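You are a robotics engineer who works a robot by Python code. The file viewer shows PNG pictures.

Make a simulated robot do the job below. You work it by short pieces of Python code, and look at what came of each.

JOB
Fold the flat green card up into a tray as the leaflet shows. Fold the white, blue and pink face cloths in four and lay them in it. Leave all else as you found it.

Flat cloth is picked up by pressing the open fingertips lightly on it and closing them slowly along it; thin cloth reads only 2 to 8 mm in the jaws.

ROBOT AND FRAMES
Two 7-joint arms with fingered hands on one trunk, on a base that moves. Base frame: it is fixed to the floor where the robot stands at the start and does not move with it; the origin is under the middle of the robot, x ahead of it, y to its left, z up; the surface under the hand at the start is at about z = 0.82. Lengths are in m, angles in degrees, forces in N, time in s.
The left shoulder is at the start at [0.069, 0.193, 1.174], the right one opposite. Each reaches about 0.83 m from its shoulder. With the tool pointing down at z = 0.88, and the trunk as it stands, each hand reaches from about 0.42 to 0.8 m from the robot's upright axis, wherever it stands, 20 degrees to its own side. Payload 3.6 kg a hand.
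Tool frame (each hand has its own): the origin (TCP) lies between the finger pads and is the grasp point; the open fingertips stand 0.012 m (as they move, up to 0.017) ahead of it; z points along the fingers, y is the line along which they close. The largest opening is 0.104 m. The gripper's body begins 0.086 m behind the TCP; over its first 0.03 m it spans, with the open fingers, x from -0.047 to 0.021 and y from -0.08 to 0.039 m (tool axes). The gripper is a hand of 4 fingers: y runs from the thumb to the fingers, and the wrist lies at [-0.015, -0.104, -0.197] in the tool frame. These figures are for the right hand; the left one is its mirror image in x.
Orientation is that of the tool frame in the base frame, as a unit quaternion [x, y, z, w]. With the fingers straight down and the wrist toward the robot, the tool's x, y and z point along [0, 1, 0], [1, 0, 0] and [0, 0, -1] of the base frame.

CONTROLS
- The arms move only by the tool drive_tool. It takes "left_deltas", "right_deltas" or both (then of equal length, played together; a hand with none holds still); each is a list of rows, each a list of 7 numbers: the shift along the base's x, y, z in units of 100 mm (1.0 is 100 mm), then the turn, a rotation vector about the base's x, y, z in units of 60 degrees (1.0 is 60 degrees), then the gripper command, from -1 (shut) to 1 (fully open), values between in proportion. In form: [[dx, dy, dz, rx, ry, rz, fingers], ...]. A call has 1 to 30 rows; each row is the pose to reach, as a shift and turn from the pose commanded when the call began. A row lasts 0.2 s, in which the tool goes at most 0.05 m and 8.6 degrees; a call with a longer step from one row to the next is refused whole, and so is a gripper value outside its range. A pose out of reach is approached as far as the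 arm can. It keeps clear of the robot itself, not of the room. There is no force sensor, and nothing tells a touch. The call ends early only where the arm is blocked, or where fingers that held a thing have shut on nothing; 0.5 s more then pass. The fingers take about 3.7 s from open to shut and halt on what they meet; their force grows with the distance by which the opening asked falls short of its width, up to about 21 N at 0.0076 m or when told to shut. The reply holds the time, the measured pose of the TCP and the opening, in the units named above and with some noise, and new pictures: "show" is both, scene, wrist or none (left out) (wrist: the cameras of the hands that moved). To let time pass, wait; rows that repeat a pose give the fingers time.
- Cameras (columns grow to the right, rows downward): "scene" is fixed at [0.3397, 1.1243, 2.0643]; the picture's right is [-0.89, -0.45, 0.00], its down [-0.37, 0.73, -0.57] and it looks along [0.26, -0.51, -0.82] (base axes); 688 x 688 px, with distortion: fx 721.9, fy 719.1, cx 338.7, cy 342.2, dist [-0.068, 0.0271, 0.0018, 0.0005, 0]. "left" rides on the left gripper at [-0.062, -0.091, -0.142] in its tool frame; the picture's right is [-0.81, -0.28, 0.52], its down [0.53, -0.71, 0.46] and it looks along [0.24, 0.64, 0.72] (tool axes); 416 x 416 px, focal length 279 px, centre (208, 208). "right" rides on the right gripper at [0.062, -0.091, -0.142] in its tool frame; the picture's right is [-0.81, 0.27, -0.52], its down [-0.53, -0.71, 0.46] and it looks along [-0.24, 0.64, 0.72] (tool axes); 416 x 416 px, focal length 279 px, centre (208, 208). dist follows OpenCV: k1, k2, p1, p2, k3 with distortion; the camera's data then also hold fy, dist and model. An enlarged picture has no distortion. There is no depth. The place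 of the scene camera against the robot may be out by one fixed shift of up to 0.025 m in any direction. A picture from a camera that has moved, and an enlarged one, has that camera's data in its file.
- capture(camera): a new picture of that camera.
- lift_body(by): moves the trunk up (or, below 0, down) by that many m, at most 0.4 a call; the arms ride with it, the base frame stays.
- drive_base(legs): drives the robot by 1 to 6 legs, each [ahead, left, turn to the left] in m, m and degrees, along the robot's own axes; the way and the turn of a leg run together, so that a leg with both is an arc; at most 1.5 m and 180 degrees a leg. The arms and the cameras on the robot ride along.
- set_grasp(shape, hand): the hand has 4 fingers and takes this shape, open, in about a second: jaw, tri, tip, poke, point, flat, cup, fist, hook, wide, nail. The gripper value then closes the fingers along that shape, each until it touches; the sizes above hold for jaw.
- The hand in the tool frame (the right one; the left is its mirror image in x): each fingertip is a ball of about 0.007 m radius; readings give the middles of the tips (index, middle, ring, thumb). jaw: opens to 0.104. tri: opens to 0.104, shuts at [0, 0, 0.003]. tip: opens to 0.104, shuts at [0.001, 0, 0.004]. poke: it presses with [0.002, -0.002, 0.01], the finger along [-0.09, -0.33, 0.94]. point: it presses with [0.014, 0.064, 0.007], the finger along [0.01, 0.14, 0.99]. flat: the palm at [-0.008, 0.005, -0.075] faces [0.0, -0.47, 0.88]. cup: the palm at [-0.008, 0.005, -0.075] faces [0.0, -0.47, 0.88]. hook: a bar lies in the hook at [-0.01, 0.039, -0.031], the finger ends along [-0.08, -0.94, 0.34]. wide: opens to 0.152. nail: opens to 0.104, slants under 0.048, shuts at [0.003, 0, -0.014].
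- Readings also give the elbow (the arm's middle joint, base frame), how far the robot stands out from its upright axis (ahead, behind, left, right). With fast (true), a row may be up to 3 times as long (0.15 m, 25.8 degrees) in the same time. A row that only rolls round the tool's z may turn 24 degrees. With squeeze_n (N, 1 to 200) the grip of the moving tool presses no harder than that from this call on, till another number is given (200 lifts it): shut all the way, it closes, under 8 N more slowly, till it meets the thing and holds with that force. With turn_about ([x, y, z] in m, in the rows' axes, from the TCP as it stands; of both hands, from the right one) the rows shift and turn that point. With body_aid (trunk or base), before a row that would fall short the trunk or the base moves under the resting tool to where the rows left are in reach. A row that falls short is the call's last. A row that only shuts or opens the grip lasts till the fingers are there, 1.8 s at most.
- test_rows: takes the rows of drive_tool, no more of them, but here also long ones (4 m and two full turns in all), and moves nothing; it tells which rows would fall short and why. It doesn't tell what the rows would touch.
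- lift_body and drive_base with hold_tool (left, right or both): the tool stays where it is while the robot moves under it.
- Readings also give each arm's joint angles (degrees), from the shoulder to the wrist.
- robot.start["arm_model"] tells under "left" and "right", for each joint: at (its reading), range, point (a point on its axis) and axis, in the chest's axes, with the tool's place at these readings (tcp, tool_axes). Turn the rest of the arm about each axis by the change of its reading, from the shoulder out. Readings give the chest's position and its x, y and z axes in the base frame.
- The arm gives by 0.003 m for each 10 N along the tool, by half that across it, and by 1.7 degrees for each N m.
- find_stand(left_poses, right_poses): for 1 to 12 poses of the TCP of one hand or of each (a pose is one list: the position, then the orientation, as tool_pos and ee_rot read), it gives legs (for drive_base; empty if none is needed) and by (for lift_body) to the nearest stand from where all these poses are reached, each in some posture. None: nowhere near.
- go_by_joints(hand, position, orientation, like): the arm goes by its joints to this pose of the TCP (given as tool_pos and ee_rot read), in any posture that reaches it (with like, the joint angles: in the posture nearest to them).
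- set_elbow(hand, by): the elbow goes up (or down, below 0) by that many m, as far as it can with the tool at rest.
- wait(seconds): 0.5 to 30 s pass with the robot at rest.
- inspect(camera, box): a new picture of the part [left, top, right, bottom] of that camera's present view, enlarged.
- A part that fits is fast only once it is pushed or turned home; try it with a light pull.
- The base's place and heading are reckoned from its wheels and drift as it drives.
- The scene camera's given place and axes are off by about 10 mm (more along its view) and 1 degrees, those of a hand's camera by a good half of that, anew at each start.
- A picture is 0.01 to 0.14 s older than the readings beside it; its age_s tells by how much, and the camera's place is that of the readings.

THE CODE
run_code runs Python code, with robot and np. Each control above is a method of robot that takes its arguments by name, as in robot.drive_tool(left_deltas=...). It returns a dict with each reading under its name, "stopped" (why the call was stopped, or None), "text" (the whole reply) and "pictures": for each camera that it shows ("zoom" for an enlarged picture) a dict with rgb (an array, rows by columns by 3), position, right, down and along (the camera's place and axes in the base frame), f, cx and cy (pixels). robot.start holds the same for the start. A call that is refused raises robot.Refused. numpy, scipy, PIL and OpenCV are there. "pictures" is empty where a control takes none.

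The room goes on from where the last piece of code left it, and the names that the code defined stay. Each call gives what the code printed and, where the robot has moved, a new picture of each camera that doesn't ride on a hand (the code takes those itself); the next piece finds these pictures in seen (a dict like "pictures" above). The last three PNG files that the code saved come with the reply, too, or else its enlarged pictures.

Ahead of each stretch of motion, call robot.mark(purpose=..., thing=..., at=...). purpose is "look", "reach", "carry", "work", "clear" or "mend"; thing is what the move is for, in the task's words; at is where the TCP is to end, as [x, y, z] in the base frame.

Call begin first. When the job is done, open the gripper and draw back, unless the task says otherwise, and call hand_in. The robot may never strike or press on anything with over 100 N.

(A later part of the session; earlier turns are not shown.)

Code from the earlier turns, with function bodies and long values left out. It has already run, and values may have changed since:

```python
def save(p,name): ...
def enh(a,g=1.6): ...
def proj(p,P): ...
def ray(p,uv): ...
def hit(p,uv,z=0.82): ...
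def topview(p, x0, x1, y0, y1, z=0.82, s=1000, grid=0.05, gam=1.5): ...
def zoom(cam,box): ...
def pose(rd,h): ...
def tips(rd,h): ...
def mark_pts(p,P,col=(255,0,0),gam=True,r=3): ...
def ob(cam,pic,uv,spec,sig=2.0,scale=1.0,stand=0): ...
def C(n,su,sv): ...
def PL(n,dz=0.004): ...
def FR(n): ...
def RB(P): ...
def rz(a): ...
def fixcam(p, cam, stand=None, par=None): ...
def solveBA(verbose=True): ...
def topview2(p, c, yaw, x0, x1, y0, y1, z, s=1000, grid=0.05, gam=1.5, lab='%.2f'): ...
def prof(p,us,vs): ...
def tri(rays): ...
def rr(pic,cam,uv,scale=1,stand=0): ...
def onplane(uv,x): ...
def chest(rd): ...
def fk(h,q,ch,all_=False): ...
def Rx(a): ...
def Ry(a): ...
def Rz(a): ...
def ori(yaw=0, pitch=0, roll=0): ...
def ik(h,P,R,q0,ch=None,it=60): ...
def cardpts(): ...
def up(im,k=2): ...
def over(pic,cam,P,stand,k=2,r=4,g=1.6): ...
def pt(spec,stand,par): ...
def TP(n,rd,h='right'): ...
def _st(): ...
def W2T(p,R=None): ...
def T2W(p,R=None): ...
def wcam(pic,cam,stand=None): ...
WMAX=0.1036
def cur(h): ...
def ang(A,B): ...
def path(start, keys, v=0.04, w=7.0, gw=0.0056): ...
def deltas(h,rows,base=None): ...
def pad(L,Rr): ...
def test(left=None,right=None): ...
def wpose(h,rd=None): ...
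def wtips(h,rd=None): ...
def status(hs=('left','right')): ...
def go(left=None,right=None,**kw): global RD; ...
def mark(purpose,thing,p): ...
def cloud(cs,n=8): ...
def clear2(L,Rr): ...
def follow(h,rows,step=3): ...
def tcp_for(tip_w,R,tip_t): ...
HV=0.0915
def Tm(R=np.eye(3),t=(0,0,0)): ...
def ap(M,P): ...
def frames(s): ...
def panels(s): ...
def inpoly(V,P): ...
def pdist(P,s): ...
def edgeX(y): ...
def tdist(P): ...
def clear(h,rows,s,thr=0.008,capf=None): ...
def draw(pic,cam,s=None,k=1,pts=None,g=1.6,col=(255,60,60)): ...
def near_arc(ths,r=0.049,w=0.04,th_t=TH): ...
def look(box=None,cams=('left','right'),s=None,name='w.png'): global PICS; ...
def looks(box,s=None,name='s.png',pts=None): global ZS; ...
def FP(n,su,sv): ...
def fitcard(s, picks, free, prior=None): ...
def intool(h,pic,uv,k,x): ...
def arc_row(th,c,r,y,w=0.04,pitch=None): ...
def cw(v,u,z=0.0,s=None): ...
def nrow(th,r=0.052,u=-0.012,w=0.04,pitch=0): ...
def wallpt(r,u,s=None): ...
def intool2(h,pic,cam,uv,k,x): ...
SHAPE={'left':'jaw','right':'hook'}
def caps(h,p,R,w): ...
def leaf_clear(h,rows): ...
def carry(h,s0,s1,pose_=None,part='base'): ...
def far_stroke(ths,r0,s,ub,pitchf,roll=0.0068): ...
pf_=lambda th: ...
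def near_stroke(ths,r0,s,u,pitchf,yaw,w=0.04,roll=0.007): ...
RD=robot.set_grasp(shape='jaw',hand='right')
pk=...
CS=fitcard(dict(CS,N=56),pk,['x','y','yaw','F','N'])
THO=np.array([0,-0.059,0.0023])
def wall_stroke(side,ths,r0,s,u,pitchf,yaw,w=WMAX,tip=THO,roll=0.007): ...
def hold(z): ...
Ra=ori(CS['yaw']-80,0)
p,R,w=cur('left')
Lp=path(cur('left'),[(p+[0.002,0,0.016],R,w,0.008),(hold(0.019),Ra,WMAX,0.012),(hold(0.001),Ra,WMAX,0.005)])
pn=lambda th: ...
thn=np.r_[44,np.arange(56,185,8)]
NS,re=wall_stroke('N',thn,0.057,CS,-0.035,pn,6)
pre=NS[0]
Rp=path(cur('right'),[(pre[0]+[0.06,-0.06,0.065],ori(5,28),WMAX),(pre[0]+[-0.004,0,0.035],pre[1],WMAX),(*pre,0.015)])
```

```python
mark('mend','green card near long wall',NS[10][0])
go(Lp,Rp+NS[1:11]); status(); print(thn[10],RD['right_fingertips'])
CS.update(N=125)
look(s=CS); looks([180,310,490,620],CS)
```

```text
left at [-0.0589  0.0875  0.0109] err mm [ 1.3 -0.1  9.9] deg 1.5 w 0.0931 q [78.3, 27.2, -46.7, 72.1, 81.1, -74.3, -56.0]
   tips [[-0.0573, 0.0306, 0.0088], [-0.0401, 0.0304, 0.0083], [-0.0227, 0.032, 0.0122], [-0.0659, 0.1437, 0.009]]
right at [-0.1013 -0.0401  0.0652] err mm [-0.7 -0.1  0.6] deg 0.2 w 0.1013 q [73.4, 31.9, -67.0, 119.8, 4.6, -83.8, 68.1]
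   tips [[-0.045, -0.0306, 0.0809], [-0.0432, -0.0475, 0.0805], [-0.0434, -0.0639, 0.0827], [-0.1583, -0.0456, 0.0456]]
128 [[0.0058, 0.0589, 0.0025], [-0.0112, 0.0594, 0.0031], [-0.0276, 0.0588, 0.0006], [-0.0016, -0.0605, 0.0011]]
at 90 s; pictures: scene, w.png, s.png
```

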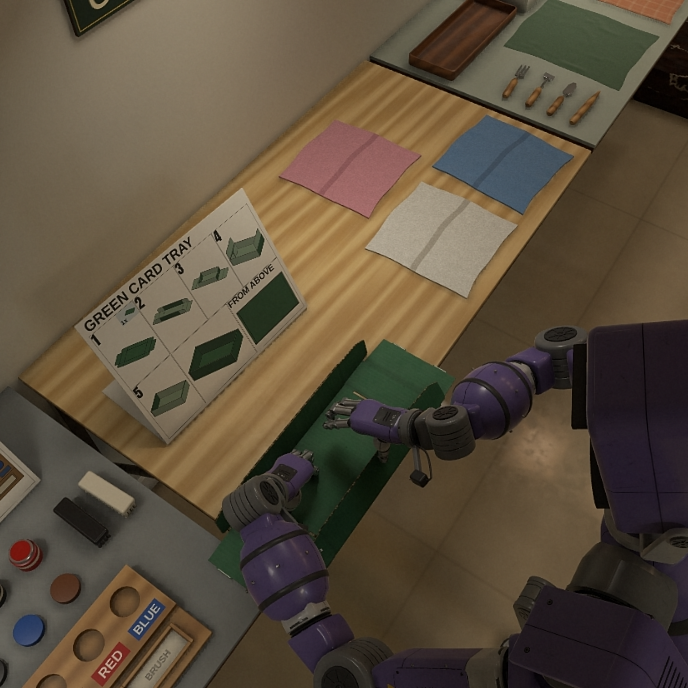

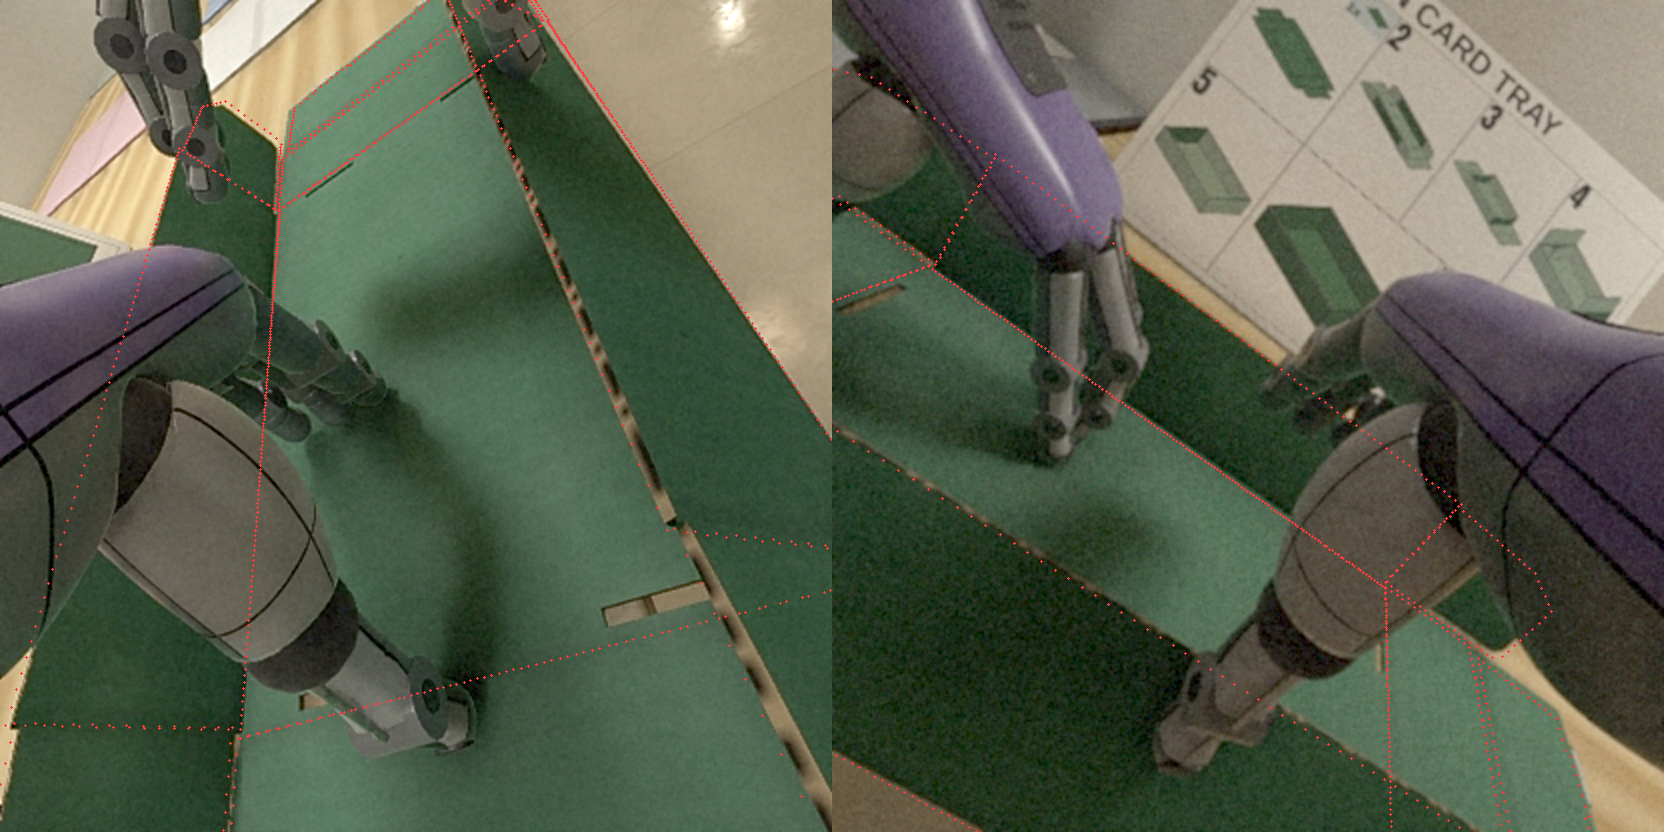

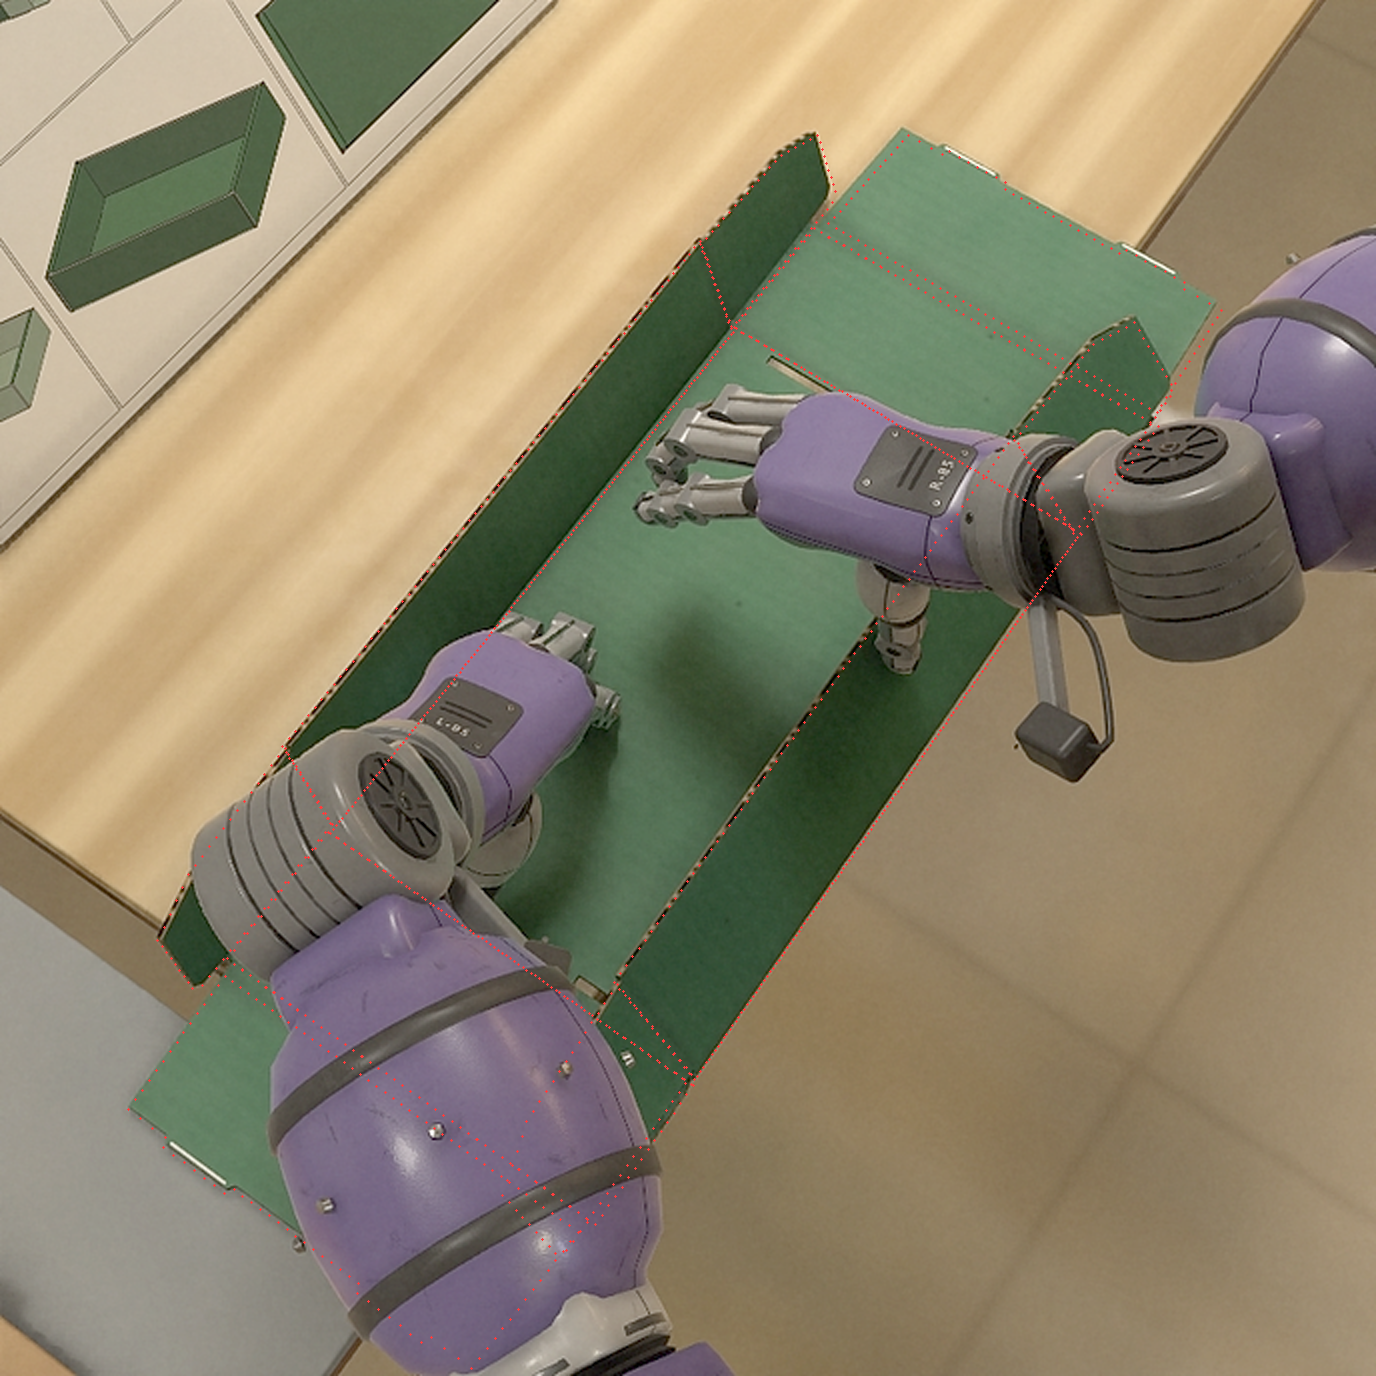

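```python
mark('work','green card near long wall',NS[-1][0])
go(None,NS[11:]); status(['right']); print(RD['right_fingertips'])
CS.update(N=176)
look(s=CS); looks([180,310,490,620],CS)
```

```text
right at [-0.0793 -0.0386  0.0352] err mm [-1.5  2.1 18.6] deg 2.6 w 0.0957 q [77.5, 28.1, -65.0, 106.7, 20.0, -81.4, 62.0]
   tips [[-0.021, -0.0288, 0.0383], [-0.0193, -0.0457, 0.0376], [-0.019, -0.0621, 0.0399], [-0.145, -0.0447, 0.0296]]
[[0.0058, 0.0589, 0.0025], [-0.0112, 0.0594, 0.0031], [-0.0276, 0.0588, 0.0006], [-0.0016, -0.0662, -0.0007]]
at 93 s; pictures: scene, w.png, s.png
```

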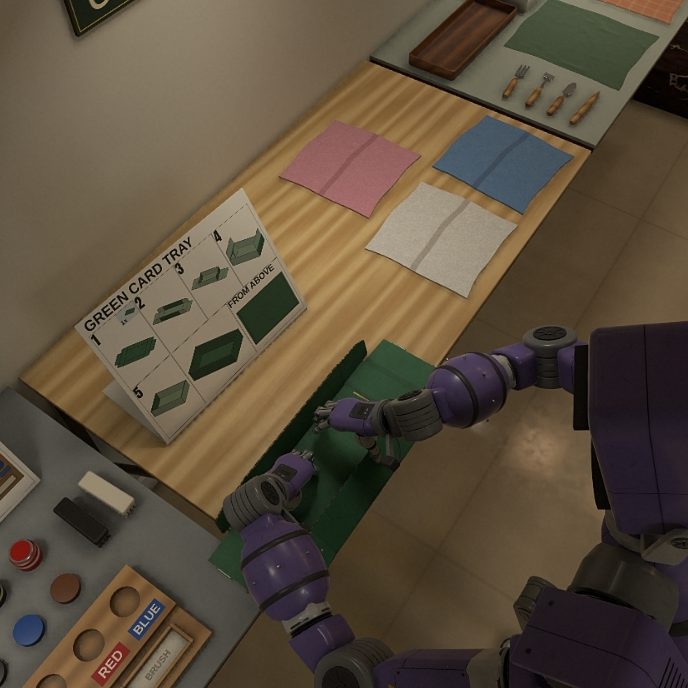

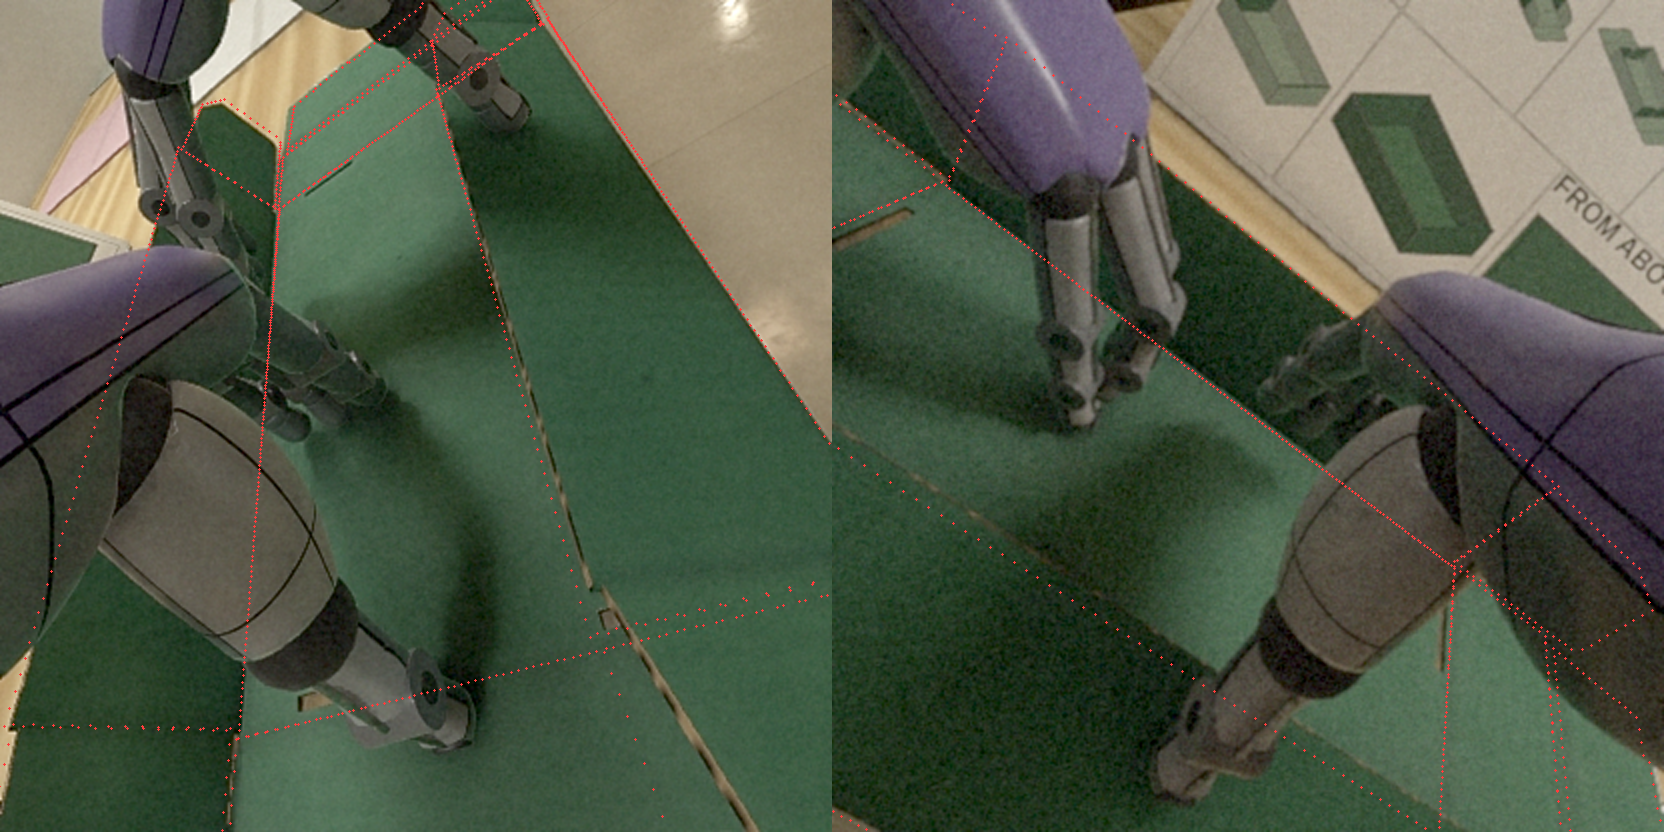

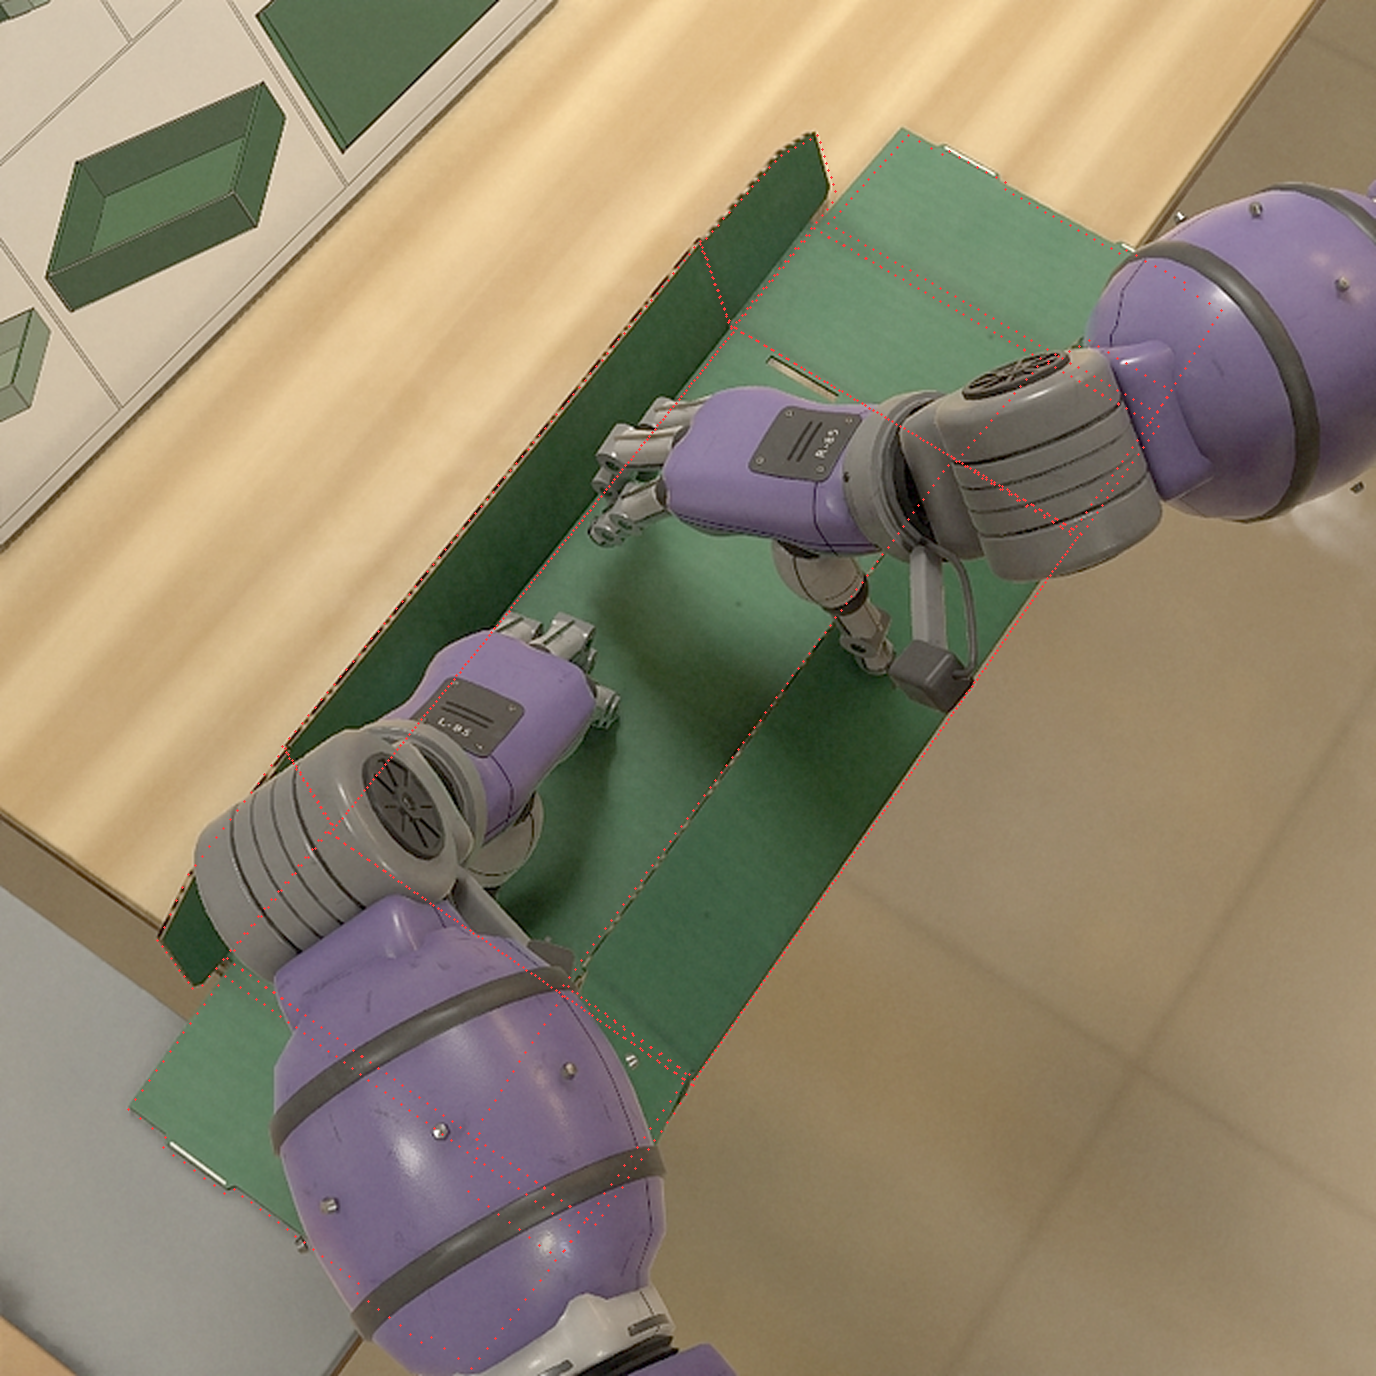

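```python
back=[NS[i] for i in(14,12,10,8,6,4,3,2)]; print([thn[i] for i in(14,12,10,8,6,4,3,2)])
back=path(cur('right'),back,v=0.015,w=5)
mark('clear','green card near long wall',back[-1][0])
go(None,back); status()
CS.update(N=75)
look(s=CS); looks([180,310,490,620],CS)
```

```text
[np.int64(160), np.int64(144), np.int64(128), np.int64(112), np.int64(96), np.int64(80), np.int64(72), np.int64(64)]
left at [-0.0589  0.0867  0.0107] err mm [ 1.4 -0.9  9.7] deg 1.4 w 0.0924 q [78.3, 27.3, -46.7, 72.4, 80.9, -74.3, -55.4]
   tips [[-0.057, 0.0298, 0.0085], [-0.0395, 0.0294, 0.0076], [-0.0224, 0.0314, 0.0119], [-0.0678, 0.1426, 0.0091]]
right at [-0.1621 -0.0384  0.0803] err mm [ 0.5 -0.2 -0.1] deg 0.2 w 0.0974 q [64.8, 35.3, -75.7, 133.7, -23.1, -88.5, 74.9]
   tips [[-0.1119, -0.0292, 0.1104], [-0.11, -0.0462, 0.1102], [-0.1102, -0.0623, 0.1132], [-0.2117, -0.042, 0.0466]]
at 97 s; pictures: scene, w.png, s.png
```

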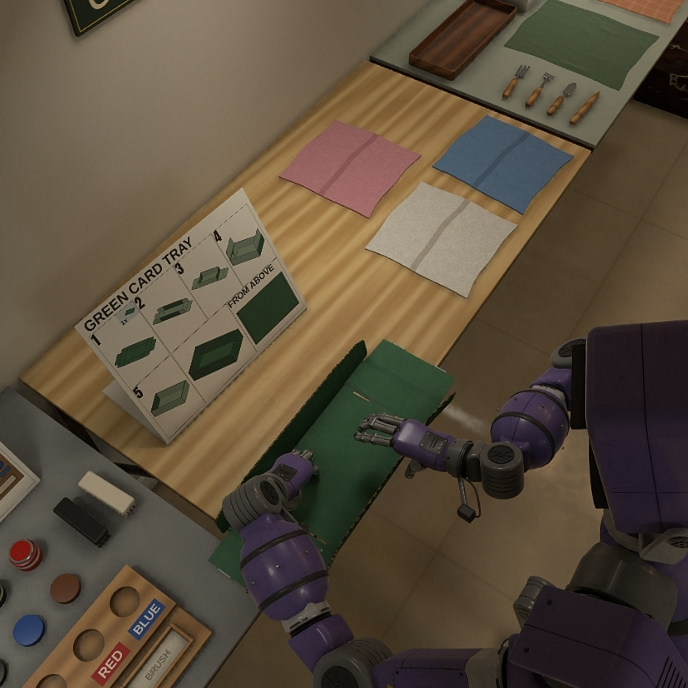

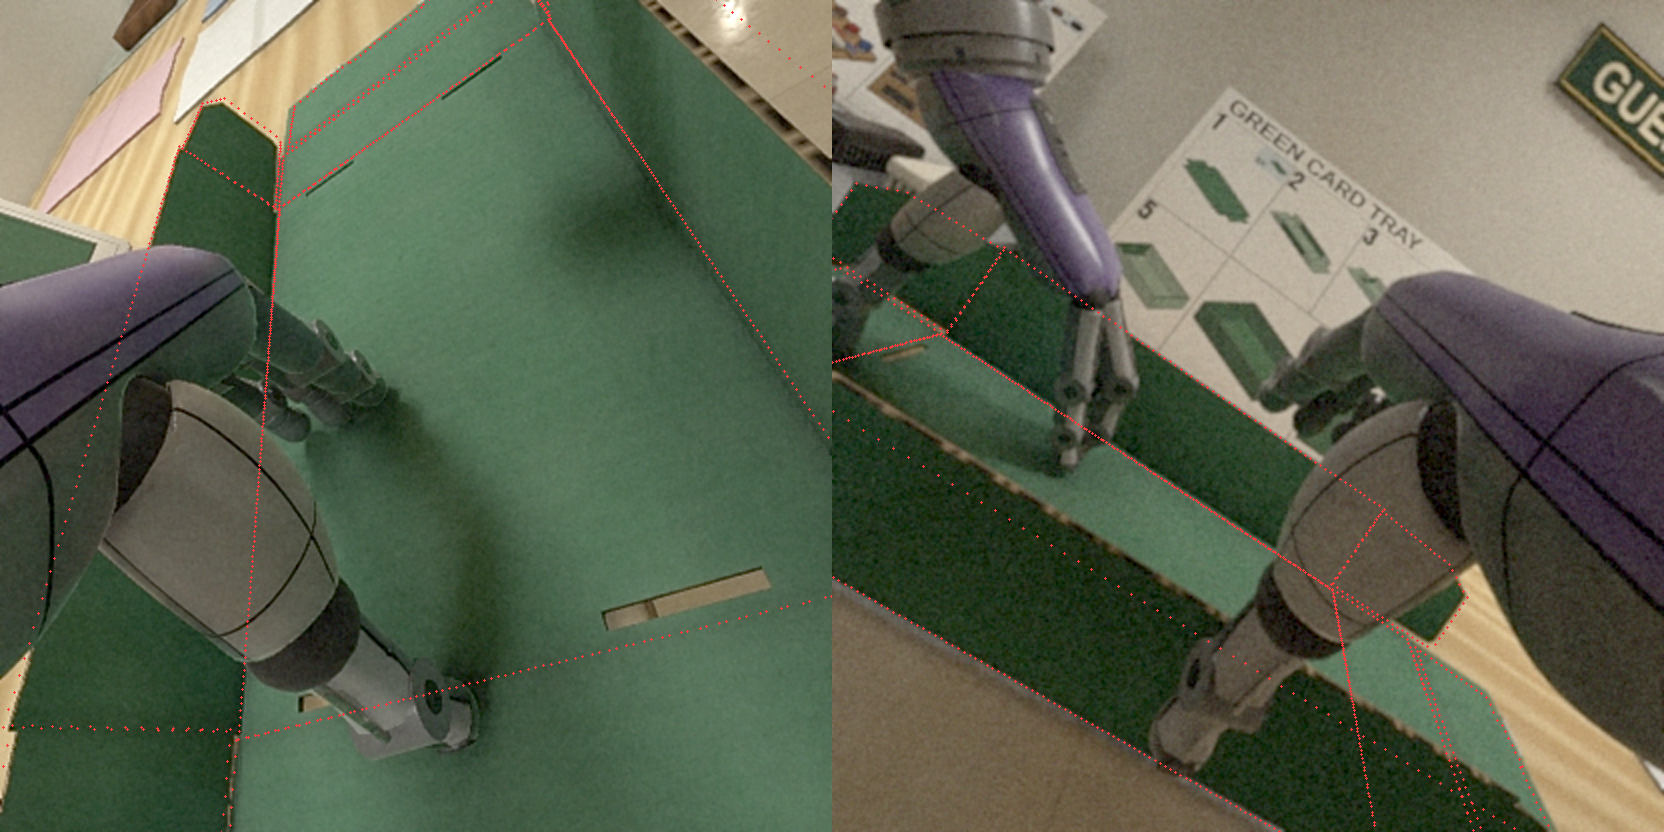

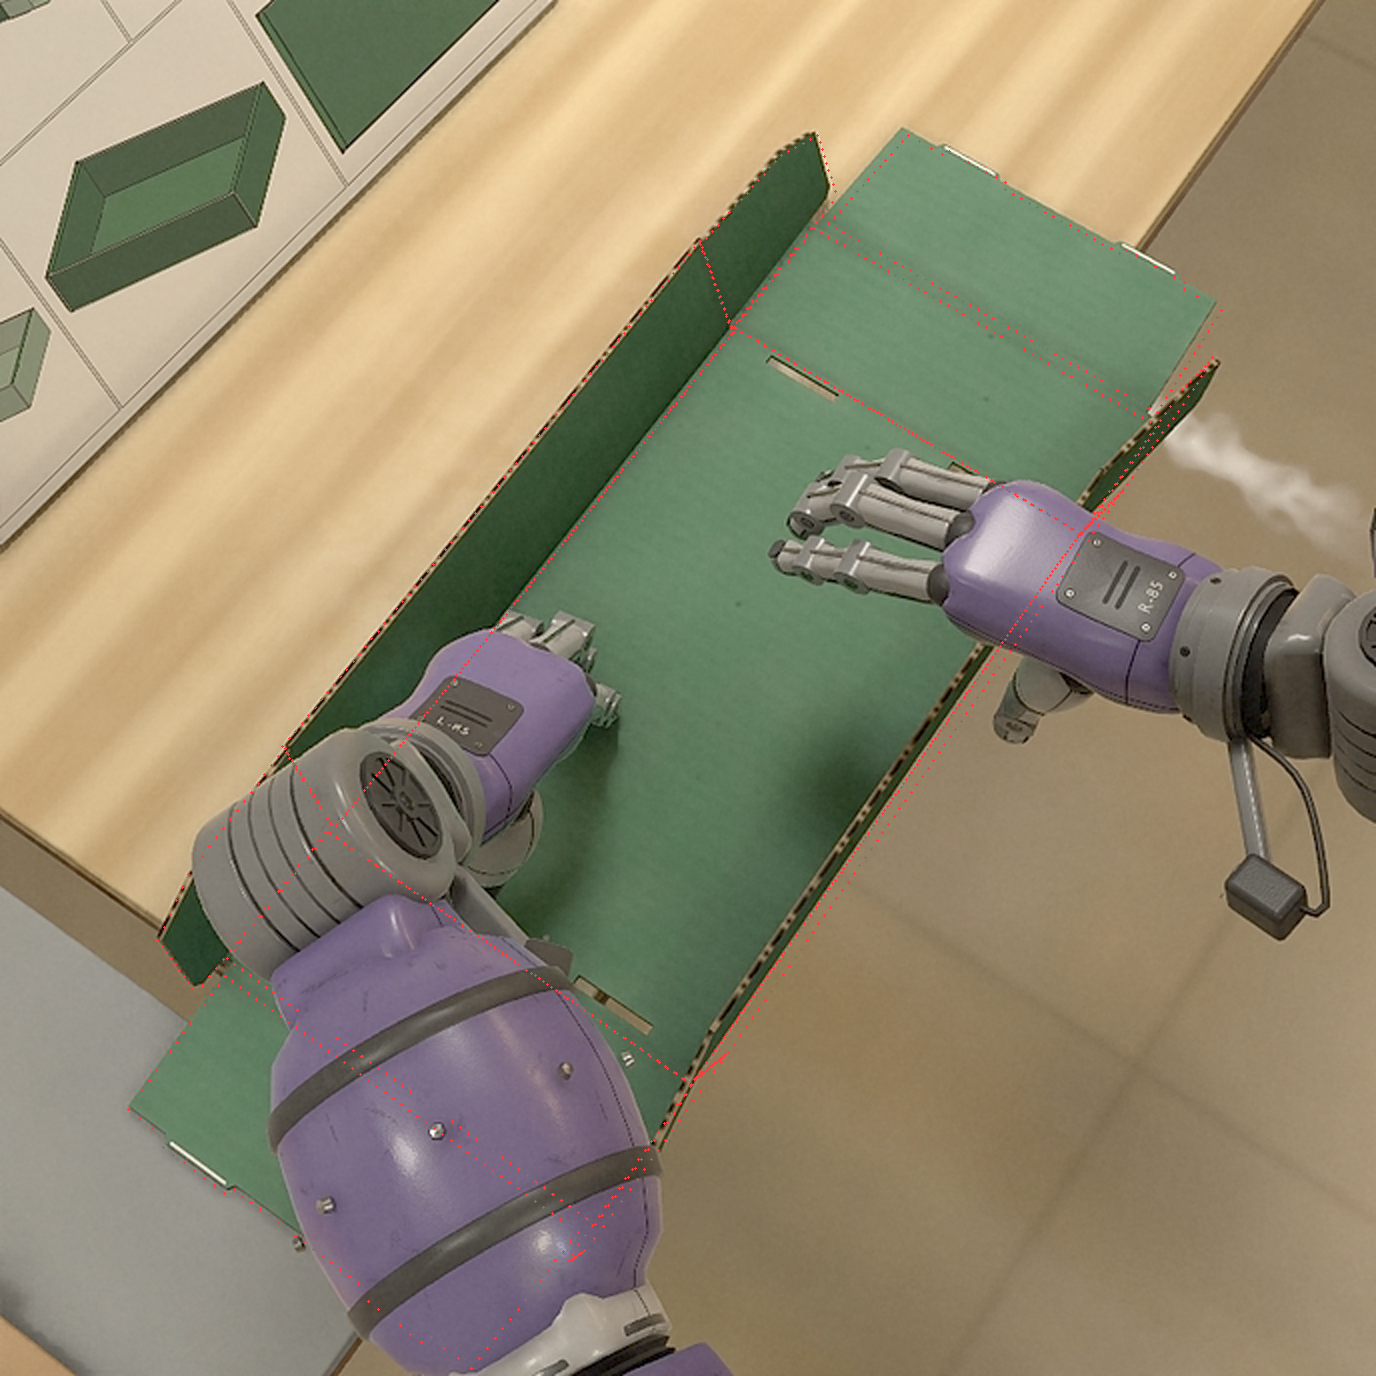

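```python
pk=[(ZS,'scene',2,[((128,1108),'inner',1,1),((902,128),'inner',-1,1),((1215,303),'inner',-1,-1),((159,938),'ear2',1,1),((814,133),'ear2',-1,1),((1218,362),'ear2',-1,-1),((770,355),'s_oo',-1,1),((839,393),'s_oi',-1,1),((699,239),'wall',-1,1),((709,1037),'wall',1,-1),((581,976),'s_ii',1,-1)]),
 (PICS['left'],'left',2,[((602,612),'s_ii',1,-1),((762,568),'s_io',1,-1),((298,698),'s_io',1,1),((217,102),'ear2',-1,1)]),(PICS['right'],'right',2,[((1522-832,800),'wall',-1,-1)])]
CS=fitcard(dict(CS,N=85),pk,['x','y','yaw','F','N','NR'])
look(s=CS)
```

```text
{'x': (-0.0848, 0.0003), 'y': (-0.0122, 0.0002), 'yaw': (-2.0, 0.1), 'F': (74.9, 0.6), 'N': (81.7, 0.5), 'NR': (-8.2, 0.6)}
res mm [0.4 1.2 0.3 1.2 0.8 0.8 1.2 1.8 1.1 1.2 1.3 1.1 1.3 1.4 3.2 1.7]
at 99 s; pictures: w.png
```

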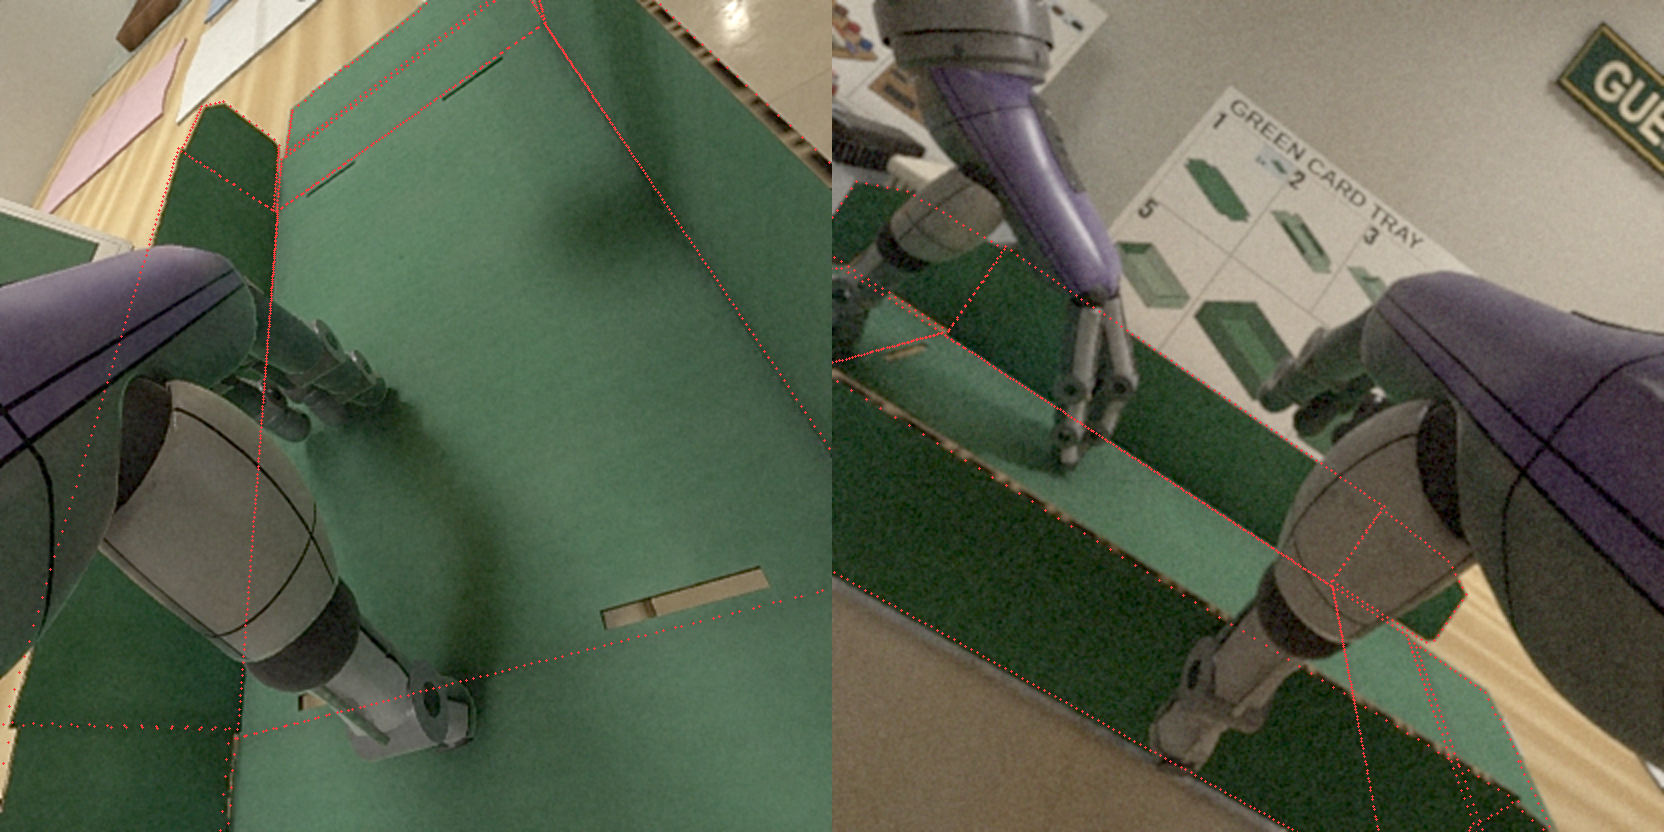

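```python
def hold(z): return cw(-0.007,0.100,z)
Ra=ori(CS['yaw']-82,0); p,R,w=cur('left')
Lp=path(cur('left'),[(p+[-0.002,0,0.018],R,w,0.008),(hold(0.019),Ra,WMAX,0.012),(hold(0.001),Ra,WMAX,0.005)])
pf2=lambda th: np.interp(th,[70,150],[16,22])
thf=np.r_[62,np.arange(76,161,7)]; FS,re=wall_stroke('F',thf,0.056,CS,-0.05,pf2,6); print(re,thf)
pre=FS[0]; p,R,w=cur('right')
Rp=path(cur('right'),[(p+[0.004,-0.004,0.042],ori(4,28),WMAX,0.025),(pre[0]+[-0.04,-0.004,0.05],ori(4,18),WMAX),(pre[0]+[0.002,0,0.028],pre[1],WMAX,0.03),(*pre,0.015)])
clear2(Lp,Rp); clear2([Lp[-1]],FS); clear('right',Rp,CS); clear('right',FS[1:],[dict(CS,F=min(t,155)) for t in thf[1:]]); clear('left',[Lp[-1]],dict(CS,F=155)); test(Lp,Rp+FS); leaf_clear('right',Rp)
```

```text
0.0447600796171565 [ 62  76  83  90  97 104 111 118 125 132 139 146 153 160]
hand-hand clearance (0.08, 2, 'palm1', 'index2')
hand-hand clearance (0.067, 13, 'palm1', 'cam')
right near: {'F': (0.0078, 11, 'th1')}
right near: {'F': (-0.0046, 12, 'th2')}
left near: {'base': (-0.0083, 0, 'index2'), 'F': (-0.0063, 0, 'ring1'), 'L': (-0.008, 0, 'th2'), 'table': (-0.0105, 0, 'index2')}
test 26 rows: every row is in reach
left fingertips at the last pose, as now bent (base frame): [[0.621, 0.668, 0.82], [0.638, 0.667, 0.82], [0.655, 0.666, 0.823], [0.627, 0.782, 0.822]]
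right fingertips at the last pose, as now bent (base frame): [[0.775, 0.571, 0.89], [0.775, 0.554, 0.888], [0.773, 0.537, 0.892], [0.664, 0.569, 0.846]]
leaflet clearance 0.063
at 101 s; pictures: scene
```

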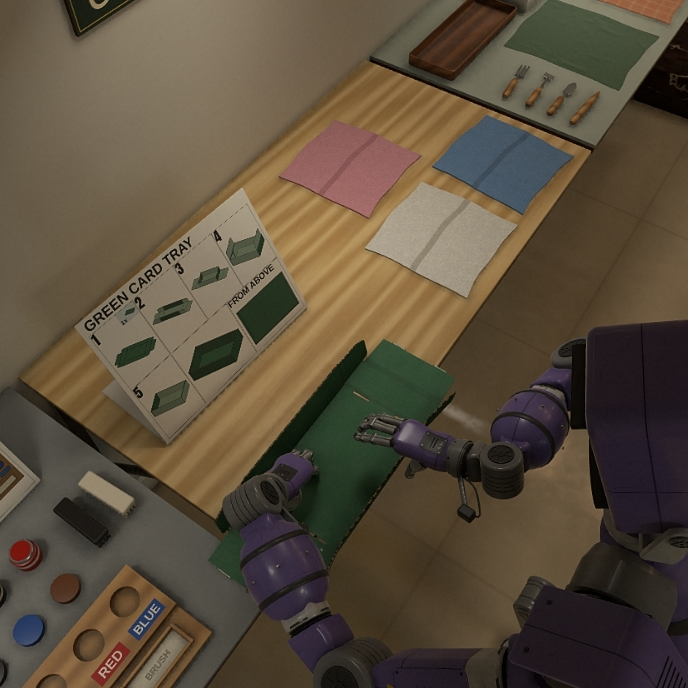

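```python
def hold(z): return cw(-0.010,0.100,z)
Ra=ori(CS['yaw']-92,0); p,R,w=cur('left')
Lp=path(cur('left'),[(p+[-0.002,0,0.018],R,w,0.008),(hold(0.019),Ra,WMAX,0.012),(hold(0.001),Ra,WMAX,0.005)])
clear('left',[(Lp[-1][0]+[0,0,0.01],Ra,WMAX)],dict(CS,F=153))
mark('work','green card far long wall',FS[-1][0])
go(Lp,Rp+FS[1:]); status(); print(RD['right_fingertips'])
CS.update(F=150)
look(s=CS); looks([180,310,490,620],CS)
```

```text
left near: {'base': (-0.0021, 0, 'index2'), 'F': (0.007, 0, 'ring1'), 'L': (-0.001, 0, 'th2'), 'table': (-0.0005, 0, 'index2')}
left at [-0.0908  0.0874  0.0108] err mm [ 0.5 -0.7  9.8] deg 1.9 w 0.101 q [77.9, 29.3, -48.7, 75.5, 86.3, -78.8, -64.2]
   tips [[-0.1007, 0.0314, 0.0089], [-0.0837, 0.0274, 0.0082], [-0.0665, 0.0258, 0.0125], [-0.0863, 0.1454, 0.0079]]
right at [ 0.0219 -0.0605  0.06  ] err mm [ 2.5 -0.3 11.9] deg 0.5 w 0.0974 q [77.8, 26.8, -61.7, 94.0, 7.3, -63.2, 59.7]
   tips [[0.0771, -0.0507, 0.0794], [0.079, -0.0676, 0.0789], [0.0784, -0.0846, 0.0814], [-0.0248, -0.0652, 0.0379]]
[[0.0058, 0.0589, 0.0025], [-0.0112, 0.0594, 0.0031], [-0.0281, 0.0586, 0.0001], [-0.0013, -0.0518, 0.0033]]
at 108 s; pictures: scene, w.png, s.png
```

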